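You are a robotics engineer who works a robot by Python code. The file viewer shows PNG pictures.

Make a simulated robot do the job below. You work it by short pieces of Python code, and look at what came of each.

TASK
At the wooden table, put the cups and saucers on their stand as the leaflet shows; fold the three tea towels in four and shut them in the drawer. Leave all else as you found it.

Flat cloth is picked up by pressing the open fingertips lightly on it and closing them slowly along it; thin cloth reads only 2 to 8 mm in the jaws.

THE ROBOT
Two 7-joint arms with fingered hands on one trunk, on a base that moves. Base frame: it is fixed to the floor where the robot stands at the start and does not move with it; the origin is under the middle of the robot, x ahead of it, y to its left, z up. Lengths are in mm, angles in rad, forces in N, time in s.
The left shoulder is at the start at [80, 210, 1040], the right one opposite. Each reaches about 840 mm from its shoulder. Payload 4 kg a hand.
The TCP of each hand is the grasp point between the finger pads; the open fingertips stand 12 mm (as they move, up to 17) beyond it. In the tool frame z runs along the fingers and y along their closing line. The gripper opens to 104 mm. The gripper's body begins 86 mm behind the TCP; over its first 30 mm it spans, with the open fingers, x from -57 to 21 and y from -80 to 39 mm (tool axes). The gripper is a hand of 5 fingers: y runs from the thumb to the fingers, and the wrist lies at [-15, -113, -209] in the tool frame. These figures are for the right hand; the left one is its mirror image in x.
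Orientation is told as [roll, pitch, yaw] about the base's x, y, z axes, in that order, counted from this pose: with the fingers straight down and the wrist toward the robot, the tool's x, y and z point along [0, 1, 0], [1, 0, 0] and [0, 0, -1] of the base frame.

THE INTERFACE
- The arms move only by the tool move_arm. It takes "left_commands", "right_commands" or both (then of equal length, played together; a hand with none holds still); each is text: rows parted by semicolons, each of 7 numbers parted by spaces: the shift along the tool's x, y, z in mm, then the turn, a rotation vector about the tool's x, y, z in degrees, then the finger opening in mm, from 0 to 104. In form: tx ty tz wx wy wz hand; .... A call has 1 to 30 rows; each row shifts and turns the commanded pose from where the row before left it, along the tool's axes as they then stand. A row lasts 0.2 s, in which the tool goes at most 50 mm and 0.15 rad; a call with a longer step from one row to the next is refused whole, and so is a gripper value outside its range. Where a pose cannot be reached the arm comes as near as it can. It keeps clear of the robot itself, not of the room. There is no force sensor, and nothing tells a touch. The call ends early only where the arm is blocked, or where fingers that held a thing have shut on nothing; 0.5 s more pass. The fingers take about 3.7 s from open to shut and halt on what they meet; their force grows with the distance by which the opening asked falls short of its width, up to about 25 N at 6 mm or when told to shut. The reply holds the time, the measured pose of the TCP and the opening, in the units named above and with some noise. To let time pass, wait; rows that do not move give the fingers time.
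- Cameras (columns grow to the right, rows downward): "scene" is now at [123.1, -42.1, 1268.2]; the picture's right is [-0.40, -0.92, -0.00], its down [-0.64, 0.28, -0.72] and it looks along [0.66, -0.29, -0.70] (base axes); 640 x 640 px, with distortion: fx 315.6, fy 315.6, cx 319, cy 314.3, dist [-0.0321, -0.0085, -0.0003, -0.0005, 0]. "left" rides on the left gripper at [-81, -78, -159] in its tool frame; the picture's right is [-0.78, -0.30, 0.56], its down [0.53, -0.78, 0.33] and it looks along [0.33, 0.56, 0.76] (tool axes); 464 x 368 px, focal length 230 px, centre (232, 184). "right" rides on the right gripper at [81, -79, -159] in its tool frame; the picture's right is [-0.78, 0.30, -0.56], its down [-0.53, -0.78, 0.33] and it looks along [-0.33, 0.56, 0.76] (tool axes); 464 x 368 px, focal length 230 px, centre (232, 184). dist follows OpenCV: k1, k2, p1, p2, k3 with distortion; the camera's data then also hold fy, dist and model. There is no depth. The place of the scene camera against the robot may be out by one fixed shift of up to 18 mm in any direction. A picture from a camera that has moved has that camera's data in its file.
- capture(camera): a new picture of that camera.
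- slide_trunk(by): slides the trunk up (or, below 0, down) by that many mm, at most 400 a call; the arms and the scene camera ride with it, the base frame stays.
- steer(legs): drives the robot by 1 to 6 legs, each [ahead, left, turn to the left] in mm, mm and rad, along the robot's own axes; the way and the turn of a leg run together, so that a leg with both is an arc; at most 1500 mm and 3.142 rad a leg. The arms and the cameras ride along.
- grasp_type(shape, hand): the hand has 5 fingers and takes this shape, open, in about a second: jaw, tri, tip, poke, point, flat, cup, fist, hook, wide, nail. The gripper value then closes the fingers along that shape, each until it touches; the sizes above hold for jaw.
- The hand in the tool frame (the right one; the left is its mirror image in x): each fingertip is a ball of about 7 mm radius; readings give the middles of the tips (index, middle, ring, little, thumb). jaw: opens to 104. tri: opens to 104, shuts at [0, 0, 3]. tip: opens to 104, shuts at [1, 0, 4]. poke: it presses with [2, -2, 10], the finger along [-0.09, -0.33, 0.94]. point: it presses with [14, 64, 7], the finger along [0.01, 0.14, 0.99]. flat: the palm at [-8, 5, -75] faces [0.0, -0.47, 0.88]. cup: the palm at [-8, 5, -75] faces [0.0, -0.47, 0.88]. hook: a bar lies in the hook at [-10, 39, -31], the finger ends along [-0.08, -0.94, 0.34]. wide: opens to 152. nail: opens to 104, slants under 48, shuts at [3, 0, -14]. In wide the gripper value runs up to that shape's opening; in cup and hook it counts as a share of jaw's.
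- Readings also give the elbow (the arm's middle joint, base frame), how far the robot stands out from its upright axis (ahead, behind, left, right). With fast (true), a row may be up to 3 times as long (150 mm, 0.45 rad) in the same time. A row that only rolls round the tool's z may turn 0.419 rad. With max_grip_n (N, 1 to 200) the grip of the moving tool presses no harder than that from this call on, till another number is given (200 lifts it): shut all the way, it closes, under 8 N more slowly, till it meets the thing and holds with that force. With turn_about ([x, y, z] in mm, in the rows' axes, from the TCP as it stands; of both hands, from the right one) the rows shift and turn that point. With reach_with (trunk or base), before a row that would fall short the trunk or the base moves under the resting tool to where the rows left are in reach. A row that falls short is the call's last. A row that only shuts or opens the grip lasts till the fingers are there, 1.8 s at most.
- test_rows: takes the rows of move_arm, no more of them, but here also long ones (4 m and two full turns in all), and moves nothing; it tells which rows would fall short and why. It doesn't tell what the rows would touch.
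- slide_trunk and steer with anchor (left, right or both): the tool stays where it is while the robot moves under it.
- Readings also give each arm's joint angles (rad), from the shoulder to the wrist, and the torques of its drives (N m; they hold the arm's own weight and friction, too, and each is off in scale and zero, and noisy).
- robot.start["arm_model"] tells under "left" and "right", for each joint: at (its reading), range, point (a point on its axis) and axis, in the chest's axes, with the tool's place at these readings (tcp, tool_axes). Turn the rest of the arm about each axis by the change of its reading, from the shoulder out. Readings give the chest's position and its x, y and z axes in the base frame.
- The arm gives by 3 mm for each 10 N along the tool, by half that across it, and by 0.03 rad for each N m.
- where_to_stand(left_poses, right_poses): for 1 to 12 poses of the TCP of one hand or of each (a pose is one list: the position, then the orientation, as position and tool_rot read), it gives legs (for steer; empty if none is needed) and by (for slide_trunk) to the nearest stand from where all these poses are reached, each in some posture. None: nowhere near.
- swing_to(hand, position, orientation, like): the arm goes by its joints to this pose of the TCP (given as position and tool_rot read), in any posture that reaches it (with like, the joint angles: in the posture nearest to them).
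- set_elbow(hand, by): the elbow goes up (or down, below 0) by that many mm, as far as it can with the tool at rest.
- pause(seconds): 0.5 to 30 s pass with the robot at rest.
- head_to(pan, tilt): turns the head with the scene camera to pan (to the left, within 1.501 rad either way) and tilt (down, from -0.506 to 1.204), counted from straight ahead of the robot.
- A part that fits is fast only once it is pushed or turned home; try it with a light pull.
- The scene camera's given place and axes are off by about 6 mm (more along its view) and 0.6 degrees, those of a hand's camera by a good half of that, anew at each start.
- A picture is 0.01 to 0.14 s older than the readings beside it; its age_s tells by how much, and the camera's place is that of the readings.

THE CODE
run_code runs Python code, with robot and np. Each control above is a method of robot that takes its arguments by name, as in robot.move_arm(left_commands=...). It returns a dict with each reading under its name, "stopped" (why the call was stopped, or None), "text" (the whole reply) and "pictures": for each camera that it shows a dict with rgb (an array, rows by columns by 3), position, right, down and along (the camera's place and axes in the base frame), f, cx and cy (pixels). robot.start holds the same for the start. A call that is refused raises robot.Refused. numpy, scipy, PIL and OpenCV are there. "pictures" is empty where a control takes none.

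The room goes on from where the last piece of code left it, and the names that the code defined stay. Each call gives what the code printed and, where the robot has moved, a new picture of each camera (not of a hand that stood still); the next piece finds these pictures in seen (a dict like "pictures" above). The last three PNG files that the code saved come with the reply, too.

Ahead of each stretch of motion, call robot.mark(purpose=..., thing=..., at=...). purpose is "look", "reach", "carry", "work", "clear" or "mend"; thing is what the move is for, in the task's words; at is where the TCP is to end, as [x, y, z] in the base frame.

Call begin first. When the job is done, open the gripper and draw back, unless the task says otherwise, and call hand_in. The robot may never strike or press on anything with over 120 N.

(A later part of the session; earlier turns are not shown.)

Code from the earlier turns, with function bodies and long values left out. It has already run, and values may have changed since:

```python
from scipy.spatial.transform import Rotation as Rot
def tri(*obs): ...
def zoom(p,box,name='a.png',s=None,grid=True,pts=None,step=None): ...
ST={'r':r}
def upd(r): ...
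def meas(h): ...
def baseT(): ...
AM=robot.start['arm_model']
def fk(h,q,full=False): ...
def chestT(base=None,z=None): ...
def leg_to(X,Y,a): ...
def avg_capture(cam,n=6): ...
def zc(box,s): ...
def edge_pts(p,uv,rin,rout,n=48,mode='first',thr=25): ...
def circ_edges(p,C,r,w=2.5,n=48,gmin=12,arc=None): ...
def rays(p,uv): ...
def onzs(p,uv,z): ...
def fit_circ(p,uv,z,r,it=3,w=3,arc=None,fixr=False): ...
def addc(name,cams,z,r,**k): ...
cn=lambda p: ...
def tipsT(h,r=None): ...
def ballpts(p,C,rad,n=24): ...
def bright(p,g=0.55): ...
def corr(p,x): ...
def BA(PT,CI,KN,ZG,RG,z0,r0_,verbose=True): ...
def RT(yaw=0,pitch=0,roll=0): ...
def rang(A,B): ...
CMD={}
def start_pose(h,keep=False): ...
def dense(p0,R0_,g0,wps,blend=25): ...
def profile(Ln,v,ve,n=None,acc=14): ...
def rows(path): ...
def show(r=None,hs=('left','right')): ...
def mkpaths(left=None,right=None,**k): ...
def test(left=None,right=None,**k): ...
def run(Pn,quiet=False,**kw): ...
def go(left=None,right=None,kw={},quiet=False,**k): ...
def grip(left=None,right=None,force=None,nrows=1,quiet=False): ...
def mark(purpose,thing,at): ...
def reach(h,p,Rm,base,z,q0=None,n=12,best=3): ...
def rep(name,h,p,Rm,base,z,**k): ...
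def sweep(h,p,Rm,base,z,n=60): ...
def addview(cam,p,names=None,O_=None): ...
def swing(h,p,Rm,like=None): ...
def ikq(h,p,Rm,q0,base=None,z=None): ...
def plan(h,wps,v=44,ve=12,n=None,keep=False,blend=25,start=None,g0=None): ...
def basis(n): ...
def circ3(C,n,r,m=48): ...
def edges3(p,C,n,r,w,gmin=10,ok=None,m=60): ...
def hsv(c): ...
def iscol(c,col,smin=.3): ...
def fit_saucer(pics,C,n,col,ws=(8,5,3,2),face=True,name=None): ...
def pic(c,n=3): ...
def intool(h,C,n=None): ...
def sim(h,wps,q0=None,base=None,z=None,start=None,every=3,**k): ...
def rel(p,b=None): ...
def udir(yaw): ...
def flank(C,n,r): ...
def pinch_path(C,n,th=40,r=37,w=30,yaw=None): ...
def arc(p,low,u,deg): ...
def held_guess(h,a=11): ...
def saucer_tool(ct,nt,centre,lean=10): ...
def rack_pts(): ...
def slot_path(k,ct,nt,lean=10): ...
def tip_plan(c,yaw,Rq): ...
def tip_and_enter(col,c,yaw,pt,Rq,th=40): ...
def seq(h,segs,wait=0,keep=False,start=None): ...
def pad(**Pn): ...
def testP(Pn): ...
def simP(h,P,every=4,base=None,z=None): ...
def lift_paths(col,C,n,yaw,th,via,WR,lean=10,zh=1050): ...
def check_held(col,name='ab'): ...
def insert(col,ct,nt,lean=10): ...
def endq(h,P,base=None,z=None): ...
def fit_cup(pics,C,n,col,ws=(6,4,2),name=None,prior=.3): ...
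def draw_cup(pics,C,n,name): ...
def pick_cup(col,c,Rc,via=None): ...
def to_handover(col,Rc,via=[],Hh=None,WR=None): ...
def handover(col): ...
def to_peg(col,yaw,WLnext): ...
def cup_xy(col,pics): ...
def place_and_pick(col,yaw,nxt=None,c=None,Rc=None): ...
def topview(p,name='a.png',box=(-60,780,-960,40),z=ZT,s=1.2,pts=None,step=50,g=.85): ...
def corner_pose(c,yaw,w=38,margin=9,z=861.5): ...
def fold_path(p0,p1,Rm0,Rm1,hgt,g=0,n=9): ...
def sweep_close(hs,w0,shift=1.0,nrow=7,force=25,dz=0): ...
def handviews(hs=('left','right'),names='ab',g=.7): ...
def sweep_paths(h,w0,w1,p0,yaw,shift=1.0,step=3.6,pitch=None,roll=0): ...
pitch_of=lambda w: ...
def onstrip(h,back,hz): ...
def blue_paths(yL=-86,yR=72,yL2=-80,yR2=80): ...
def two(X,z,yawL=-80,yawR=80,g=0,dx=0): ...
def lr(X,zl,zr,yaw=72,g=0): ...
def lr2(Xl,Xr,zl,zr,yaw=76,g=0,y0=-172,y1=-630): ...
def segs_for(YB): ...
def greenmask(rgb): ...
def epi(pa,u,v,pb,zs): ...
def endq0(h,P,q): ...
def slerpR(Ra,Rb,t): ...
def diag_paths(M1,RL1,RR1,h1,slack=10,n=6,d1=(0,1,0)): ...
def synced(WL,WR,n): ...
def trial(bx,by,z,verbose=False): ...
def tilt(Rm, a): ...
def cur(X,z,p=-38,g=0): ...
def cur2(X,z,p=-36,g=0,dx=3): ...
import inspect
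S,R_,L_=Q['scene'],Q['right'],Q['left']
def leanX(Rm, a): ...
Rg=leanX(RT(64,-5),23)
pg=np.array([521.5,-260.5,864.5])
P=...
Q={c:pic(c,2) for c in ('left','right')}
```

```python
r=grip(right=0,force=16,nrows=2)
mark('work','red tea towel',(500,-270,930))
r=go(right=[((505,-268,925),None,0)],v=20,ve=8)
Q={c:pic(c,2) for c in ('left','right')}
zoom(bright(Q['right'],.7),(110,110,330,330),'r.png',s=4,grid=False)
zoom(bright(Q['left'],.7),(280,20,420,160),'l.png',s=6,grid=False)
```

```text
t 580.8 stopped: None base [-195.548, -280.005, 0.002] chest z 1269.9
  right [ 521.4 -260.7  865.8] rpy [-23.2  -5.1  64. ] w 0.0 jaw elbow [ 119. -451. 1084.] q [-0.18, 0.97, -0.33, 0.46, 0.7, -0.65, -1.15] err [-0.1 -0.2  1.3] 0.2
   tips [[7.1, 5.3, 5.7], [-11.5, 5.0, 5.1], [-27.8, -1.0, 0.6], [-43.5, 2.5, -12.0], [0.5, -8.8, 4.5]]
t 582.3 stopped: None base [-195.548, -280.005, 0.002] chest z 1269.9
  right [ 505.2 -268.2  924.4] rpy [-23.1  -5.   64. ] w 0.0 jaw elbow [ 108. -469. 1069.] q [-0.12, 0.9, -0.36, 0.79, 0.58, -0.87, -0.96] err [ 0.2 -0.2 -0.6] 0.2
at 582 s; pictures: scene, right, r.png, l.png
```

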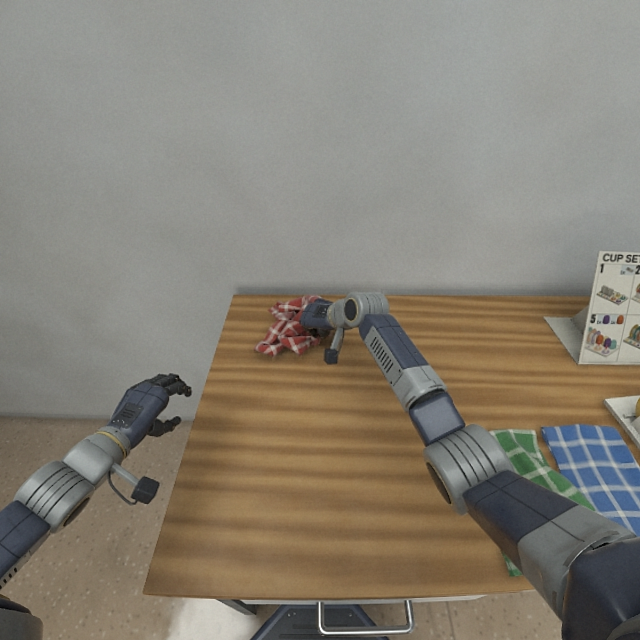

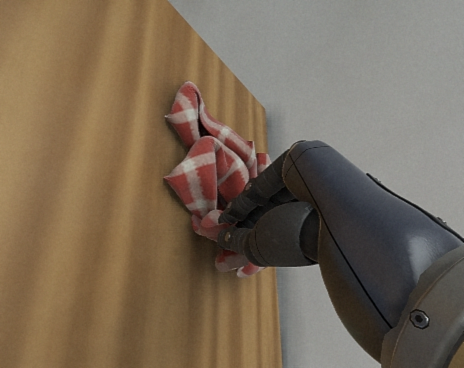

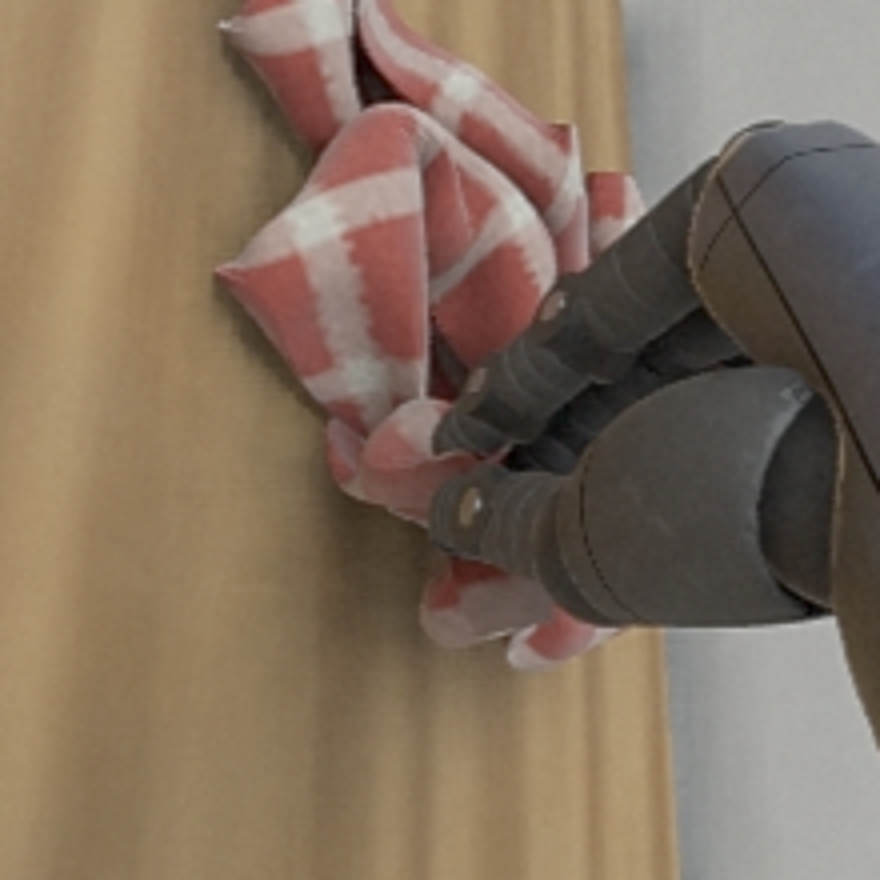

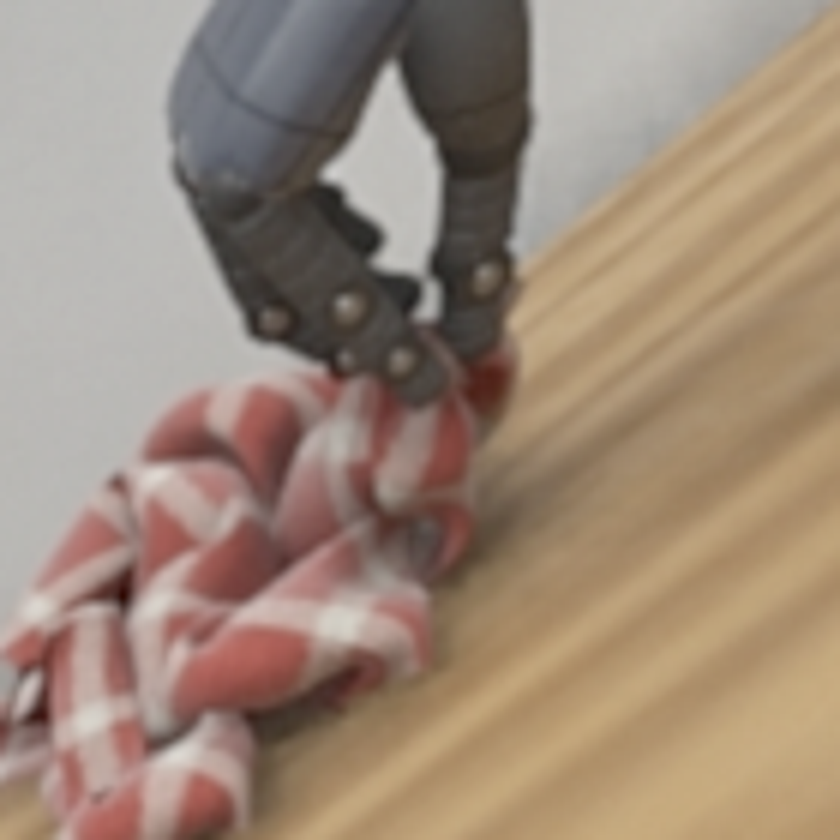

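```python
p0,R0_=CMD['right']
st=(p0+[0,0,44],R0_)
Rh=RT(10,-62)
W=[((490,-275,1130),slerpR(R0_,Rh,.3),0),((420,-340,1380),slerpR(R0_,Rh,.75),0),((378,-390,1530),Rh,0)]
P=plan('right',W,start=st,v=40,ve=10,blend=80)
print(len(P)); simP('right',P,z=1314)
```

```text
19
   r 3 [ 494. -274. 1085.] q [-0.07, 0.84, -0.31, 1.17, 0.48, -0.96, -0.71] el [  94. -480. 1100.] m 1.05 
   r 7 [ 462. -301. 1231.] q [-0.05, 0.85, -0.22, 1.56, 0.35, -1.09, -0.41] el [  95. -481. 1101.] m 0.92 
   r 11 [ 422. -339. 1373.] q [-0.08, 1.0, -0.13, 1.78, 0.22, -1.25, -0.15] el [ 125. -472. 1137.] m 0.76 
   r 15 [ 385. -381. 1504.] q [-0.1, 1.28, -0.06, 1.82, 0.08, -1.4, 0.02] el [ 164. -461. 1210.] m 0.61 
   r 17 [ 378. -390. 1530.] q [-0.1, 1.35, -0.05, 1.8, 0.05, -1.42, 0.05] el [ 170. -459. 1229.] m 0.59
at 582 s; pictures: none, as the robot has not moved
```

```python
mark('work','red tea towel',(378,-390,1530))
r=upd(robot.slide_trunk(by=44)); CMD.clear()
r=go(right=W,v=40,ve=10,blend=80)
r=upd(robot.pause(seconds=2.0))
Q={c:pic(c,2) for c in ('scene','left','right')}
zoom(bright(Q['left'],.7),(0,0,464,368),'l.png',s=2,step=40)
```

```text
t 588.2 stopped: None base [-195.548, -280.005, 0.002] chest z 1313.6
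  right [ 377.  -390.2 1530.4] rpy [  0.2 -61.9  10. ] w 0.0 jaw elbow [ 173. -461. 1231.] q [-0.1, 1.36, -0.05, 1.82, 0.06, -1.44, 0.06] err [-1.  -0.2  0.4] 0.2
at 591 s; pictures: scene, right, left, l.png
```

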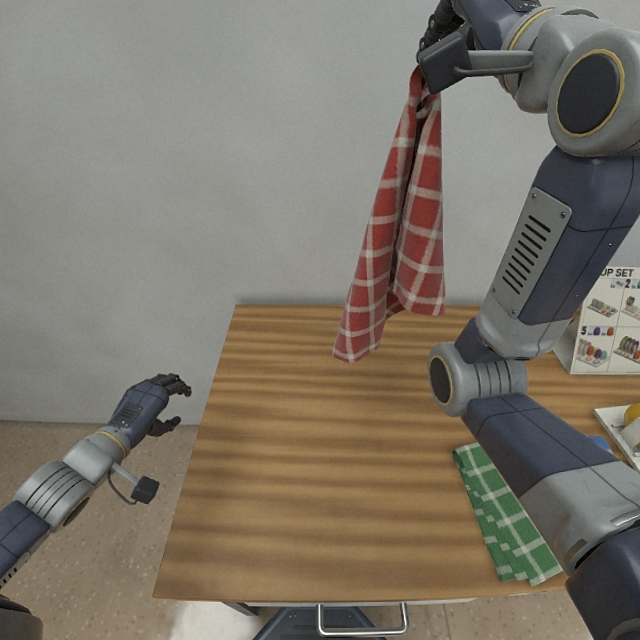

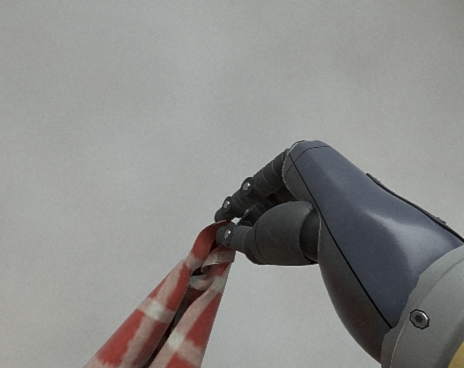

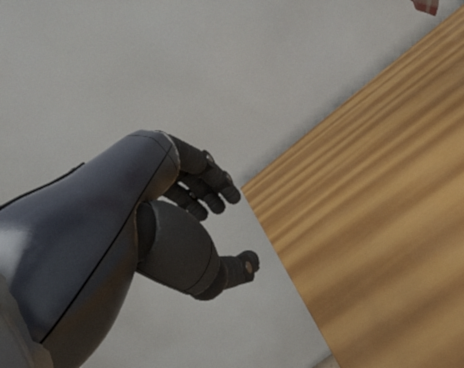

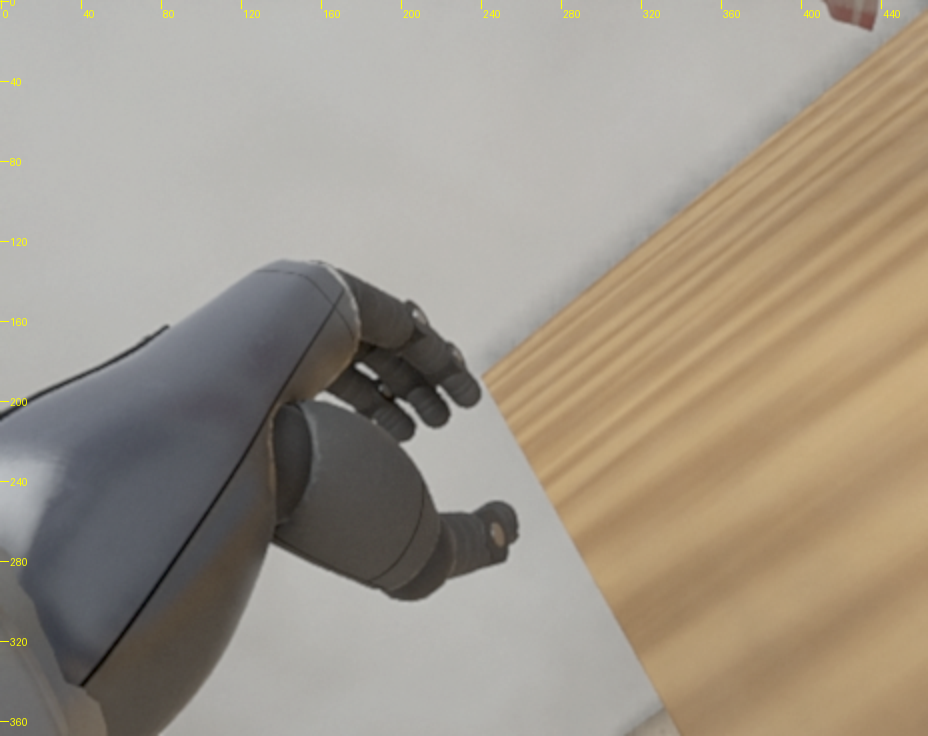

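```python
import time
time.sleep(2)
Q={c:pic(c,4) for c in ('scene','left')}
zoom(bright(Q['scene'],.7),(320,220,460,380),'s.png',s=6,step=10)
zoom(bright(Q['scene'],.7),(310,40,470,380),'s2.png',s=3,step=20)
zoom(bright(Q['left'],.7),(390,0,464,40),'l.png',s=10,step=10)
print(tri((Q['scene'],351,362),(Q['left'],436,15)))
print(tri((Q['scene'],333,354),(Q['left'],414,9)))
```

```text
(array([ 408.1, -341.2,  983. ]), [6.5, 6.5])
(array([ 397.7, -301.8, 1013.8]), [0.1, 0.1])
at 594 s; pictures: s.png, s2.png, l.png
```

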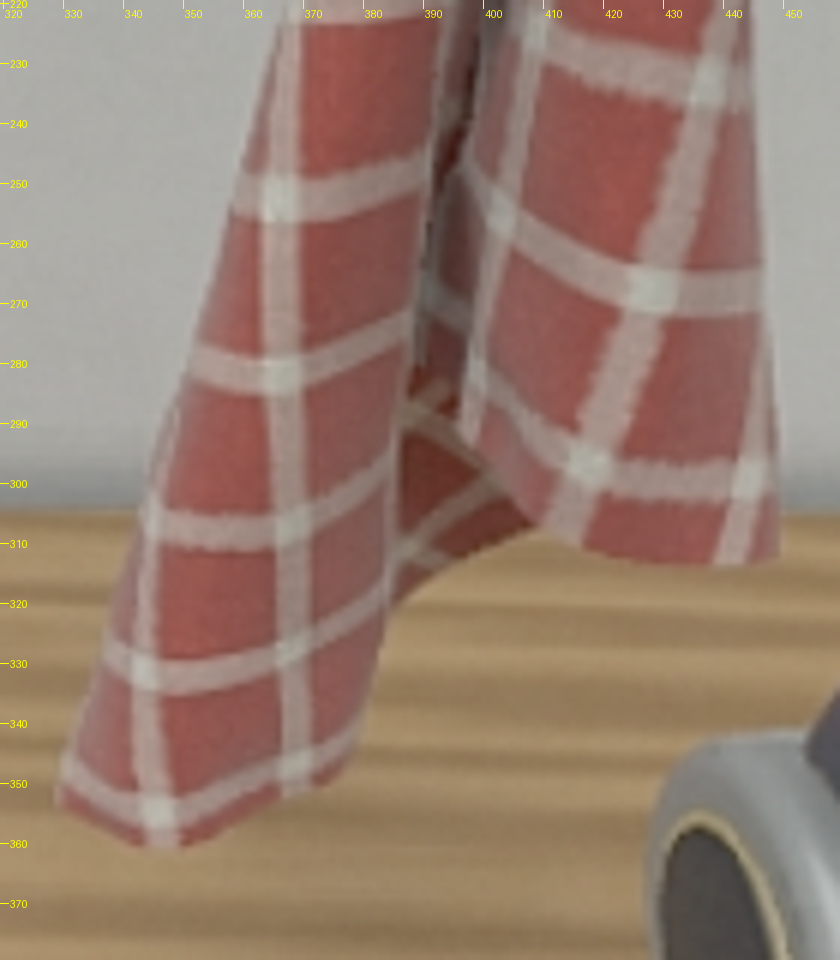

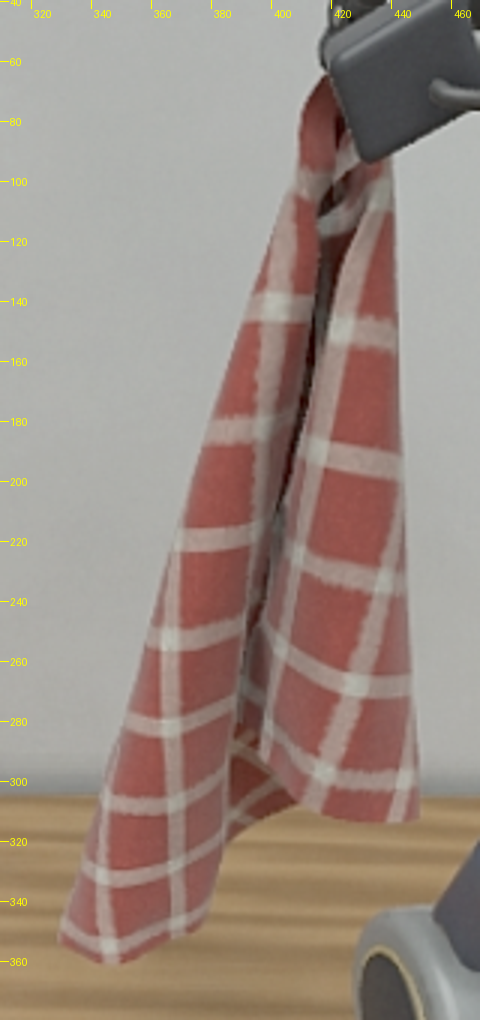

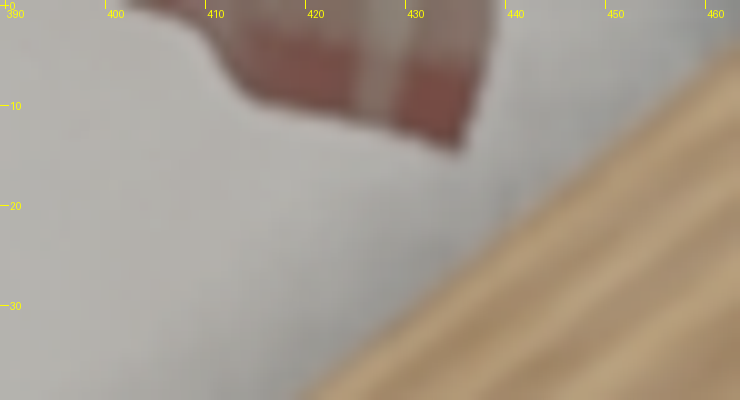

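```python
print(np.round(AM['left']['range'],2).tolist())
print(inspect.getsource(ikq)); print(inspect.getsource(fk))
print(meas('left')[0], ST['r']['left_joint angles'])
Rl=RT(4,0,-88); pl=np.array([375,-185,1005.])
P=plan('left',[(pl,Rl,44)]); print(len(P)); simP('left',P,every=2); testP({'left':P})
q0=np.array(ST['r']['left_joint angles']); q1,e1,e2,el=ikq('left',pl,Rl,np.array([0,0.28,-0.03,1.2,1.5,-0.64,-0.11])); print(q1.round(2),e1,el)
for t in np.linspace(0,1,7): print(t.round(2),[np.round(x).tolist() for x in (fk('left',q0+(q1-q0)*t)[0],fk('left',q0+(q1-q0)*t)[2])])
```

```text
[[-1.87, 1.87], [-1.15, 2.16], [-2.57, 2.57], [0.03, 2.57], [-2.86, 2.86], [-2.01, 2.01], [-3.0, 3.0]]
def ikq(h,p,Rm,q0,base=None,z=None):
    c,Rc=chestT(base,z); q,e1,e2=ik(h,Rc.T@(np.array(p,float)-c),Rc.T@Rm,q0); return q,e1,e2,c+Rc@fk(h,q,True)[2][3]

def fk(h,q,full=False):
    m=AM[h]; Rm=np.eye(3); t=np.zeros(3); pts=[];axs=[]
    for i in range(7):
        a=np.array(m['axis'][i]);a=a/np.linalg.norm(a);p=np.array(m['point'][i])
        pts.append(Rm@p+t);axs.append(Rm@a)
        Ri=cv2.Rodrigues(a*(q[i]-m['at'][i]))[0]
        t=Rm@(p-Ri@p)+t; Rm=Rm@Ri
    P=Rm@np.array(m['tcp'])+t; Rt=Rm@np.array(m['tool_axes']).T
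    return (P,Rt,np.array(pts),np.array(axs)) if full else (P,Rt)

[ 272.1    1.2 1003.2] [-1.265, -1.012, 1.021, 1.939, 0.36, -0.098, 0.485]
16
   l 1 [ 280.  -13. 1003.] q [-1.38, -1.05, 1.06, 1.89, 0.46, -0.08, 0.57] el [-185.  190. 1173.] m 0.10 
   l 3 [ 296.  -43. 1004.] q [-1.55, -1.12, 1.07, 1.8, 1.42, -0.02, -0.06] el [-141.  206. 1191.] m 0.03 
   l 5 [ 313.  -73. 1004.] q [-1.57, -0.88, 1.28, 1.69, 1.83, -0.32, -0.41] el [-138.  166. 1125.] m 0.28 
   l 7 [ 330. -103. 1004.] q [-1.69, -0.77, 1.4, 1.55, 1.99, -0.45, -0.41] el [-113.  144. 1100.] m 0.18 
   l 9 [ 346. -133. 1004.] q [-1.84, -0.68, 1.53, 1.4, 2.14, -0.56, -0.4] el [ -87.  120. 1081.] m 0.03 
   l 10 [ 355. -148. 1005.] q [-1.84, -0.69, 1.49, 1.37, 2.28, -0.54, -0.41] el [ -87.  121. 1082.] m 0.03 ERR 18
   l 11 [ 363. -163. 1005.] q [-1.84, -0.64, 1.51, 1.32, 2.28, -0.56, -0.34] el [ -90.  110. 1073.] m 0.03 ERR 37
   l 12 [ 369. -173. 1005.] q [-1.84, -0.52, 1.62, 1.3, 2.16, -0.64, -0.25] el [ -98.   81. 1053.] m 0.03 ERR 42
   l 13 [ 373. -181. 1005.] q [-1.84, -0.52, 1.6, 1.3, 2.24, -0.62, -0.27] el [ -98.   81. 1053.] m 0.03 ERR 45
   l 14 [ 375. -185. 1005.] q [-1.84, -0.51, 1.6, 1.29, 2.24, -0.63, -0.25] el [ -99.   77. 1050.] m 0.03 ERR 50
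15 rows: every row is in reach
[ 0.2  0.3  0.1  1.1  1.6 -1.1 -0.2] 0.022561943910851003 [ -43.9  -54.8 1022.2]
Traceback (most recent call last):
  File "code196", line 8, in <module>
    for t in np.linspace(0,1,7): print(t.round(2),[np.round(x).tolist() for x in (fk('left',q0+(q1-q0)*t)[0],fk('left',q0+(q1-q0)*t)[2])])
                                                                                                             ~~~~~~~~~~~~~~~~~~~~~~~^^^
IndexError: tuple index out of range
at 594 s; pictures: scene
```

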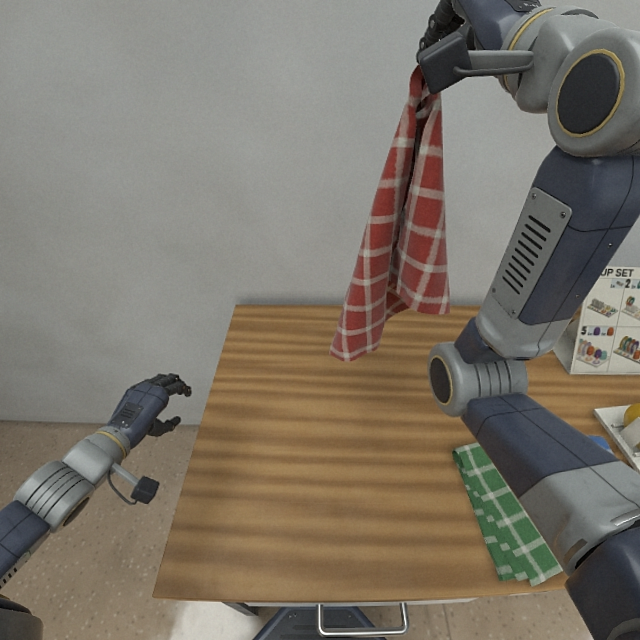

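```python
c,Rc=chestT()
def jl(h,q0,q1,n=8):
    c,Rc=chestT()
    for t in np.linspace(0,1,n+1):
        P_,Rt,pts,ax=fk(h,q0+(q1-q0)*t,True); print('  ',t.round(2),'tcp',(c+Rc@P_).round(),'el',(c+Rc@pts[3]).round(),'wr',(c+Rc@pts[5]).round())
for like in ([0,0.28,-0.03,1.2,1.5,-0.64,-0.11],[-0.5,0.2,0.6,1.2,1.5,-0.64,-0.11],[-0.8,0.2,1.0,1.2,1.5,-0.64,-0.11],[-0.3,0.5,0.8,1.2,1.3,-0.9,-0.11]):
    q1,e1,e2,el=ikq('left',pl,Rl,np.array(like)); print(q1.round(2).tolist(),round(e1,1),el.round()); jl('left',q0,q1,6)
```

```text
[0.19, 0.32, 0.05, 1.1, 1.6, -1.09, -0.17] 0.0 [ -44.  -55. 1022.]
   0.0 tcp [ 267.    1. 1004.] el [-213.  174. 1163.] wr [  65.   70. 1110.]
   0.17 tcp [220.  12. 891.] el [-247.  113. 1111.] wr [  41.   61. 1040.]
   0.33 tcp [190. -47. 818.] el [-251.   45. 1069.] wr [ 38.  28. 986.]
   0.5 tcp [ 203. -133.  804.] el [-224.  -17. 1037.] wr [ 65. -10. 954.]
   0.67 tcp [ 254. -199.  843.] el [-173.  -59. 1018.] wr [118. -33. 947.]
   0.83 tcp [ 320. -217.  918.] el [-108.  -73. 1013.] wr [185. -27. 963.]
   1.0 tcp [ 375. -185. 1005.] el [ -44.  -55. 1022.] wr [247.  16. 997.]
[-0.2, 0.36, 0.65, 1.1, 1.38, -1.23, -0.19] 0.1 [ -29.  -98. 1028.]
   0.0 tcp [ 267.    1. 1004.] el [-213.  174. 1163.] wr [  65.   70. 1110.]
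   0.17 tcp [244.  29. 911.] el [-234.  118. 1108.] wr [  57.   70. 1054.]
   0.33 tcp [222.  -1. 839.] el [-233.   55. 1064.] wr [  62.   53. 1007.]
   0.5 tcp [226. -68. 809.] el [-208.   -7. 1033.] wr [ 85.  29. 974.]
   0.67 tcp [ 264. -138.  832.] el [-161.  -58. 1016.] wr [127.   9. 960.]
   0.83 tcp [ 321. -182.  902.] el [ -98.  -90. 1014.] wr [184.   2. 967.]
   1.0 tcp [ 375. -185. 1005.] el [ -29.  -98. 1028.] wr [247.  16. 997.]
[-0.36, 0.43, 0.94, 1.1, 1.24, -1.32, -0.21] 0.0 [ -16. -123. 1036.]
   0.0 tcp [ 267.    1. 1004.] el [-213.  174. 1163.] wr [  65.   70. 1110.]
   0.17 tcp [255.  37. 922.] el [-229.  119. 1105.] wr [  65.   73. 1061.]
   0.33 tcp [238.  20. 851.] el [-224.   55. 1060.] wr [  74.   63. 1018.]
   0.5 tcp [241. -39. 816.] el [-196.  -10. 1029.] wr [ 96.  45. 986.]
   0.67 tcp [ 272. -111.  831.] el [-149.  -65. 1014.] wr [134.  26. 969.]
   0.83 tcp [ 324. -166.  898.] el [ -86. -104. 1017.] wr [187.  14. 972.]
   1.0 tcp [ 375. -185. 1005.] el [ -16. -123. 1036.] wr [247.  16. 997.]
[-0.26, 0.38, 0.74, 1.1, 1.34, -1.26, -0.19] 0.0 [ -25. -106. 1030.]
   0.0 tcp [ 267.    1. 1004.] el [-213.  174. 1163.] wr [  65.   70. 1110.]
   0.17 tcp [248.  32. 915.] el [-232.  119. 1107.] wr [  60.   71. 1057.]
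   0.33 tcp [227.   6. 843.] el [-230.   55. 1063.] wr [  66.   57. 1011.]
   0.5 tcp [231. -58. 811.] el [-204.   -7. 1032.] wr [ 89.  35. 978.]
   0.67 tcp [ 267. -129.  831.] el [-157.  -60. 1015.] wr [129.  15. 963.]
   0.83 tcp [ 322. -177.  901.] el [ -95.  -94. 1015.] wr [185.   6. 969.]
   1.0 tcp [ 375. -185. 1005.] el [ -25. -106. 1030.] wr [247.  16. 997.]
at 594 s; pictures: none, as the robot has not moved
```

```python
pl=np.array([385,-175,1015.])
mark('reach','red tea towel',pl)
try:
    r=swing('left',pl,Rl,like=[0.0,0.33,0.3,1.1,1.5,-1.15,-0.17])
    Q={c:pic(c,4) for c in ('scene','left')}
    zoom(bright(Q['left'],.6),(0,0,464,368),'l.png',s=2,step=40)
except robot.Refused as e: print('refused',e)
```

```text
t 597.9 stopped: None base [-195.548, -280.005, 0.002] chest z 1314.1
  left [ 385.3 -175.2 1014.1] rpy [-87.9  -0.1   4. ] w 38.2 jaw elbow [ -30.  -71. 1026.] q [0.03, 0.35, 0.32, 1.11, 1.48, -1.18, -0.15] err [ 0.3 -0.2 -0.9] 0.2
at 598 s; pictures: scene, left, l.png
```

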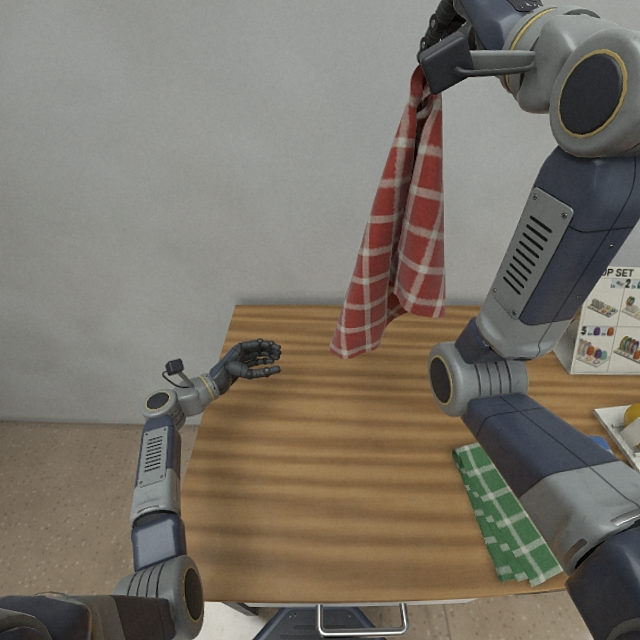

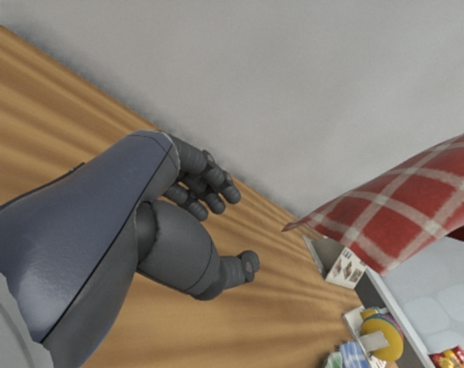

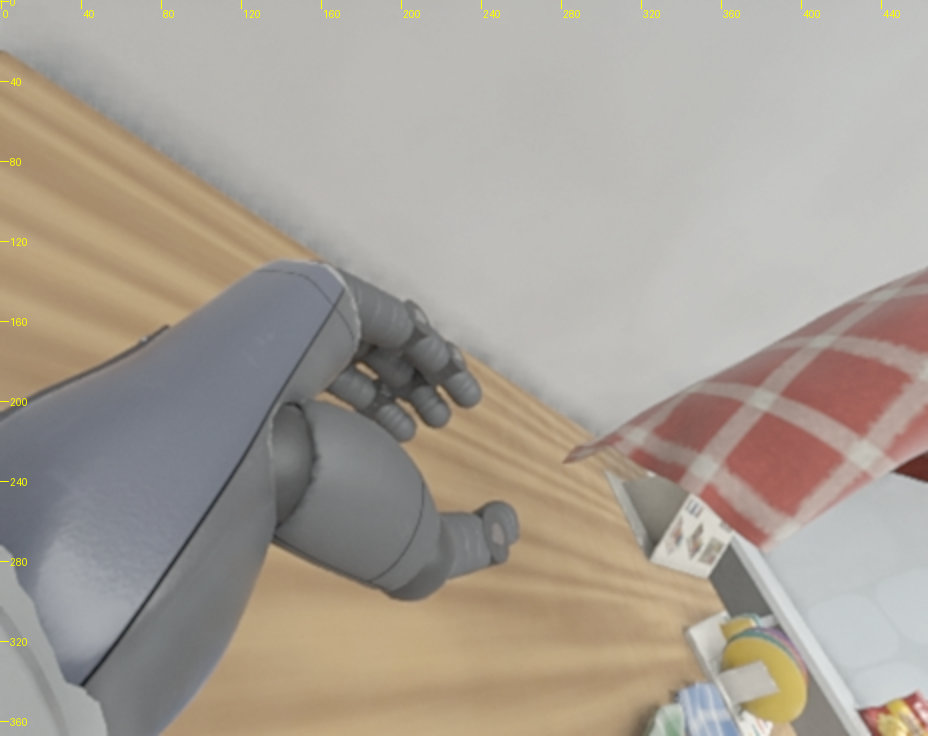

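```python
Lprev=None
Qs=[]
for i in range(6):
    Qs.append((pic('left',1),pic('scene',1))); time.sleep(.25)
def tipL(p):
    a=p['rgb'].astype(float); m=(a[...,0]/(a[...,1]+1)>1.32)&(a[...,1]/(a[...,2]+1)<1.3); m[:, :265]=0; m[:190]=0; m[260:]=0
    ys,xs=np.nonzero(m); i=np.argmin(xs); return xs[i],ys[i]
print([tipL(a) for a,b in Qs])
Q={c:pic(c,3) for c in ('scene','left')}
zoom(bright(Q['left'],.6),(270,160,400,290),'l.png',s=7,step=10)
zoom(bright(Q['scene'],.7),(320,280,420,380),'s.png',s=8,step=10)
for e in epi(Q['left'],281,230,Q['scene'],[990,980,970,960,950,940]): print(e, np.linalg.norm(np.array(e[1])-meas('right')[0]).round())
print(epi(L_,436,15,Q['left'],[990,970]) if False else '')
```

```text
[(np.int64(284), np.int64(228)), (np.int64(283), np.int64(229)), (np.int64(284), np.int64(227)), (np.int64(284), np.int64(227)), (np.int64(284), np.int64(227)), (np.int64(283), np.int64(228))]
(990, [440.0, -345.0, 990.0], [350.0, 347.5]) 546.0
(980, [453.0, -375.0, 980.0], [361.6, 346.3]) 556.0
(970, [466.0, -404.0, 970.0], [372.7, 345.1]) 568.0
(960, [479.0, -434.0, 960.0], [383.4, 344.0]) 581.0
(950, [493.0, -464.0, 950.0], [393.5, 342.9]) 596.0
(940, [506.0, -493.0, 940.0], [403.3, 341.9]) 613.0
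at 598 s; pictures: l.png, s.png
```

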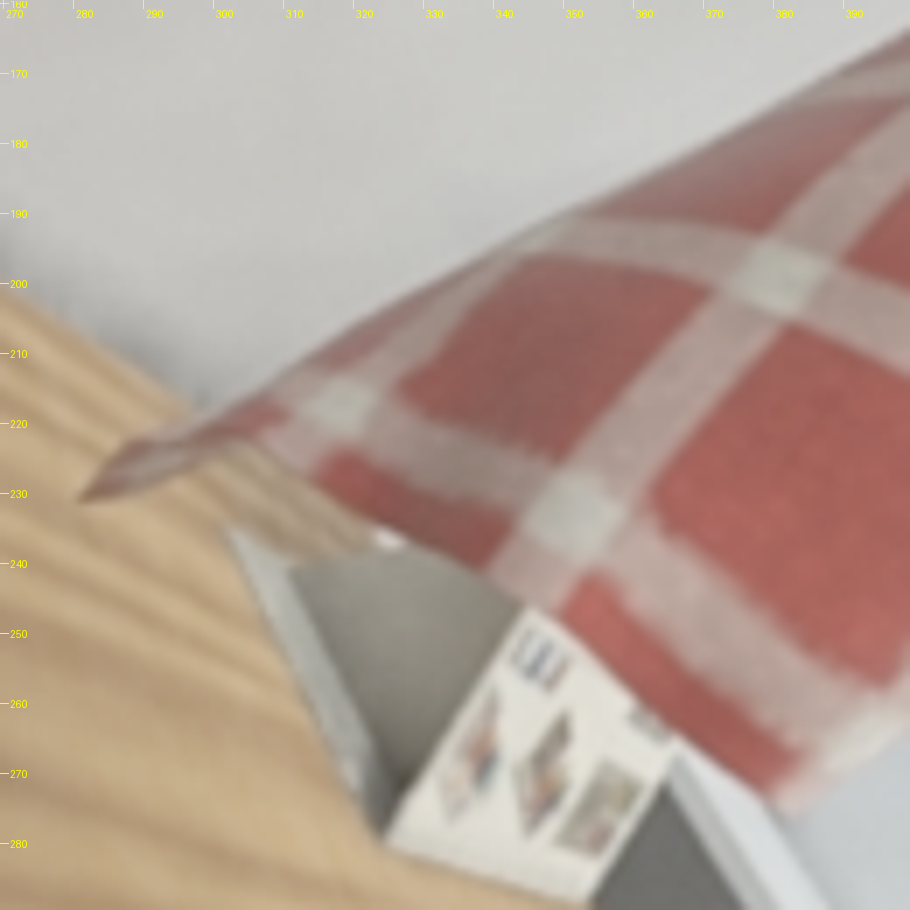

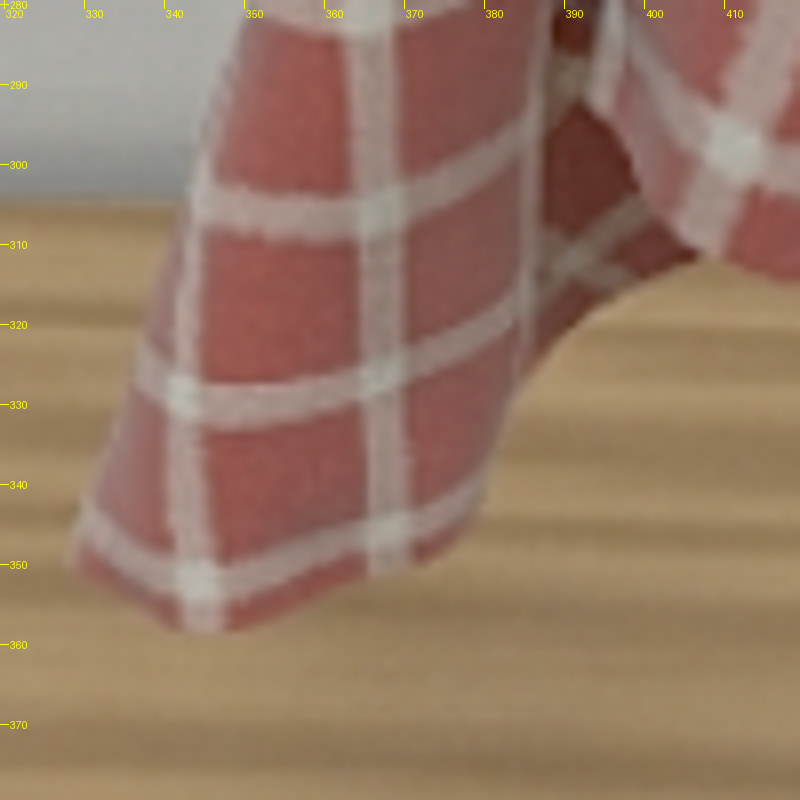

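```python
Pr=pic('right',4)
zoom(bright(Pr,.55),(150,190,280,330),'r.png',s=7,grid=False)
zoom(bright(Q['scene'],.6),(390,40,460,160),'s.png',s=8,grid=False)
S,L_=Q['scene'],Q['left']
# crossings near the hem: left cam <-> scene
for a,b in [((351,233),(331,345)),((392,264),(344,352)),((381,199),(336,325))]:
    print(tri((L_,*a),(S,*b)))
```

```text
(array([ 375.3, -295. , 1072.4]), [2.8, 2.8])
(array([ 340.3, -318.8, 1088.1]), [1.0, 1.0])
(array([ 393.2, -303.2, 1113.6]), [4.5, 4.5])
at 598 s; pictures: r.png, s.png
```

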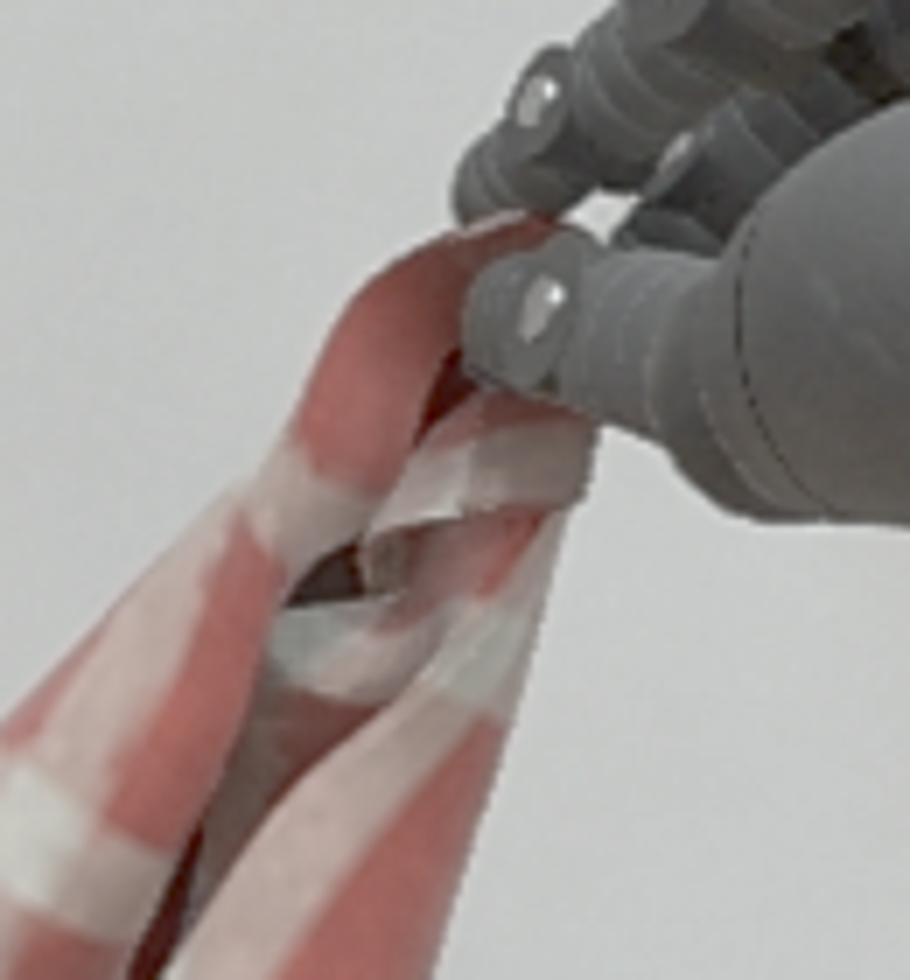

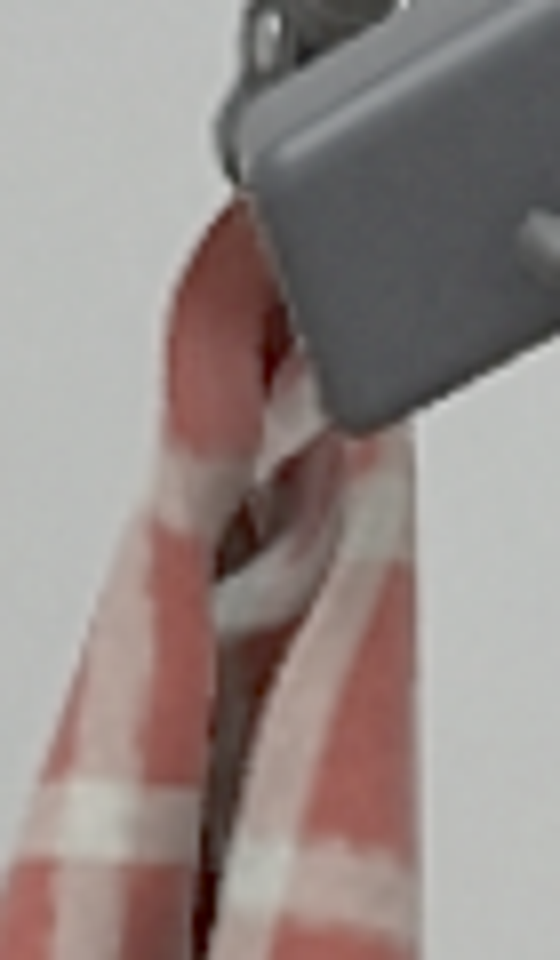

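```python
Rl=RT(8,0,-97); pD=np.array([457,-386,1003.])
print(Rl.round(2))
P=plan('left',[(pD-Rl[:,2]*75,Rl,48)],v=35,ve=10)
print(endq('left',P), endq('left',plan('left',[(pD+Rl[:,2]*10,Rl,48)])))
mark('reach','red tea towel',pD)
L1=Q['left']
r=run({'left':P})
Q={c:pic(c,3) for c in ('scene','left')}
zoom(bright(Q['left'],.6),(180,100,420,320),'l.png',s=4,step=20)
```

```text
[[ 0.   1.   0.1]
 [-0.1  0.1 -1. ]
 [-1.   0.   0.1]]
([-0.29, 0.57, 0.39, 0.62, 1.85, -0.88, -0.56], np.float64(0.59), np.float64(0.0), np.float64(0.1), 1028) ([-0.43, 0.71, 0.44, 0.45, 1.97, -0.76, -0.73], np.float64(0.42), np.float64(0.1), np.float64(0.12), 1028)
t 600.2 stopped: None base [-195.548, -280.005, 0.002] chest z 1314.1
  left [ 446.7 -312.3  995.1] rpy [-96.8   0.4   8. ] w 46.8 jaw elbow [  16. -117. 1048.] q [-0.3, 0.54, 0.39, 0.69, 1.84, -0.86, -0.52] err [ 0.1 -0.1  1.2] 0.4
at 600 s; pictures: scene, left, l.png
```

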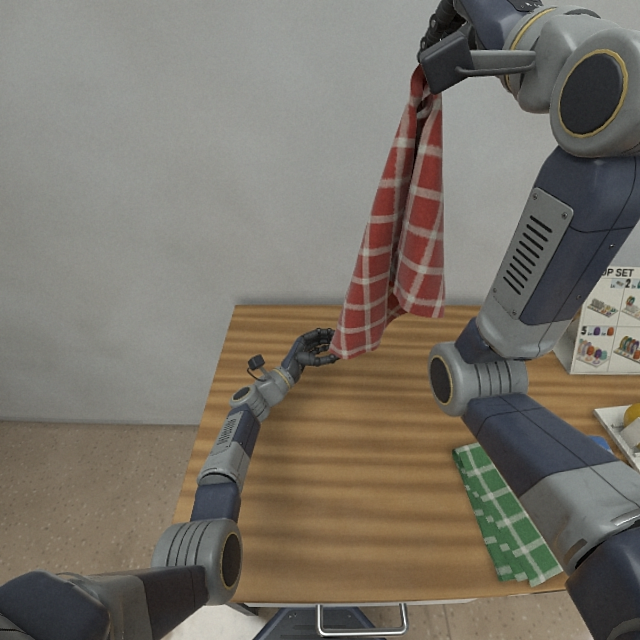

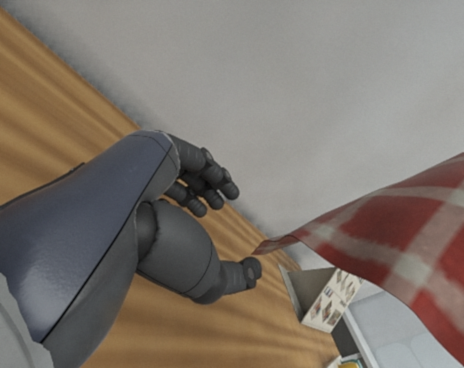

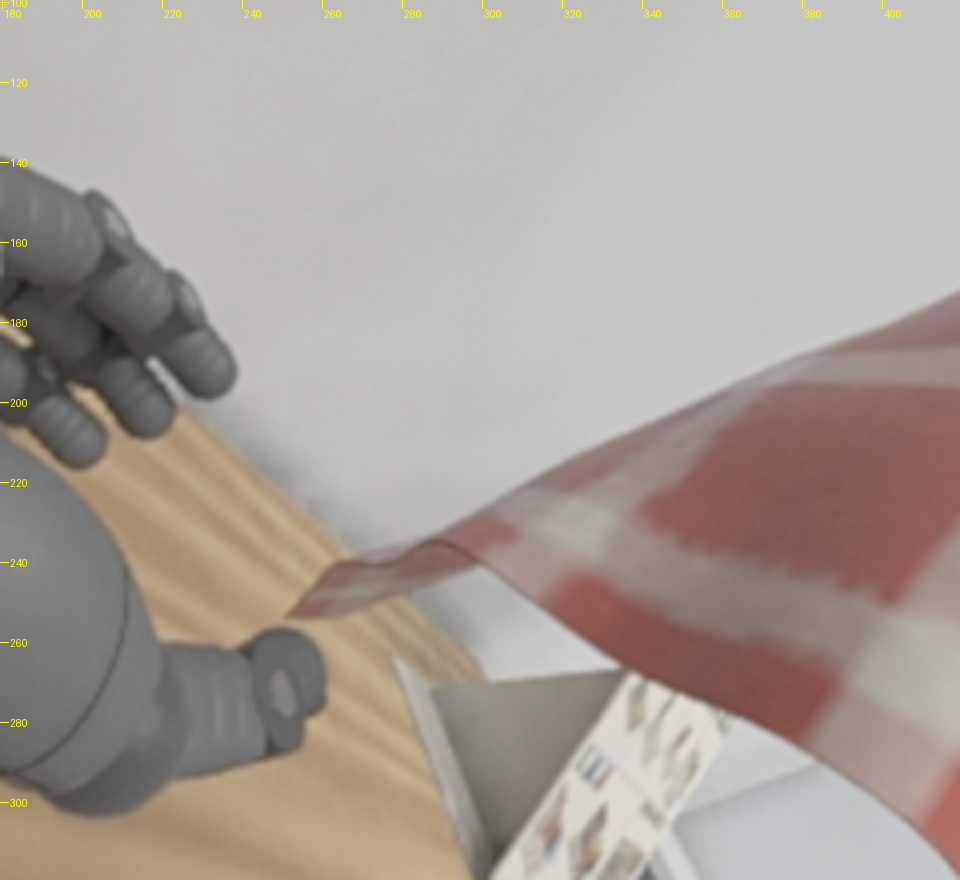

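```python
L2=Q['left']
print(L1['position'],L2['position'])
for a,b in [((281,231),(251,253)),((287,223),(262,240)),((318,217),(323,231)),((351,233),(414,267)),((314,227),(313,248)),((308,222),(297,240))]:
    X,res=tri((L1,*a),(L2,*b)); print(a,b,X.round(),res, np.linalg.norm(X-meas('right')[0]).round())
zoom(bright(L2,.6),(240,210,340,280),'l.png',s=10,step=10)
zoom(bright(L1,.6),(270,195,340,250),'l1.png',s=14,step=10)
```

```text
[ 303.1  -36.3 1093.8] [ 354.1 -169.  1051.8]
(281, 231) (251, 253) [ 455. -383.  976.] [0.0, 0.0] 559.0
(287, 223) (262, 240) [ 454. -365.  997.] [0.2, 0.2] 539.0
(318, 217) (323, 231) [ 416. -315. 1051.] [0.9, 0.9] 488.0
(351, 233) (414, 267) [ 375. -287. 1075.] [0.3, 0.3] 468.0
(314, 227) (313, 248) [ 408. -314. 1040.] [0.2, 0.2] 497.0
(308, 222) (297, 240) [ 435. -355. 1028.] [0.1, 0.1] 507.0
at 600 s; pictures: l.png, l1.png
```

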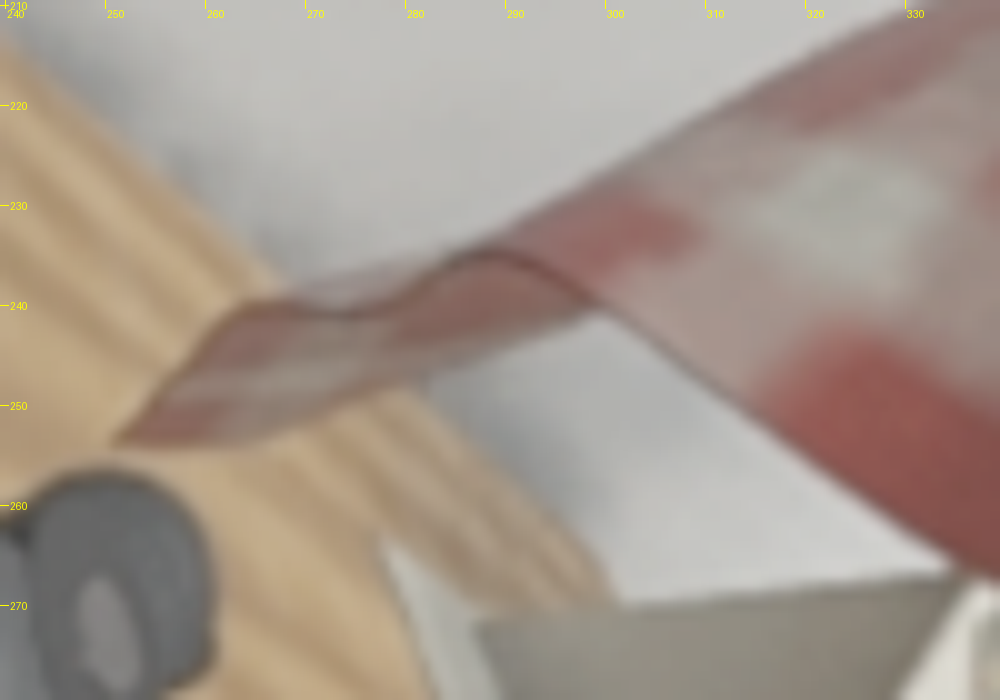

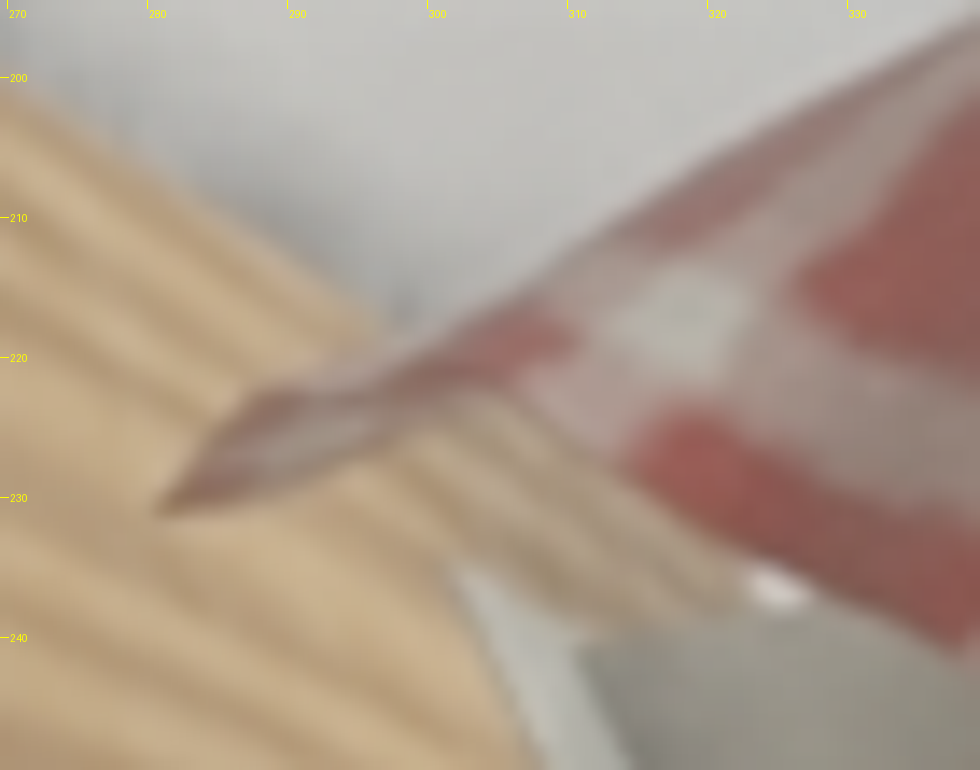

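```python
pD=np.array([453,-387,1005.])
mark('reach','red tea towel',pD)
P=plan('left',[(pD,Rl,46)],v=22,ve=8)
r=run({'left':P},quiet=True)
A_=pic('left',1)
zoom(bright(A_,.6),(170,140,330,300),'l0.png',s=5,grid=False)
```

```text
at 602 s; pictures: scene, left, l0.png
```

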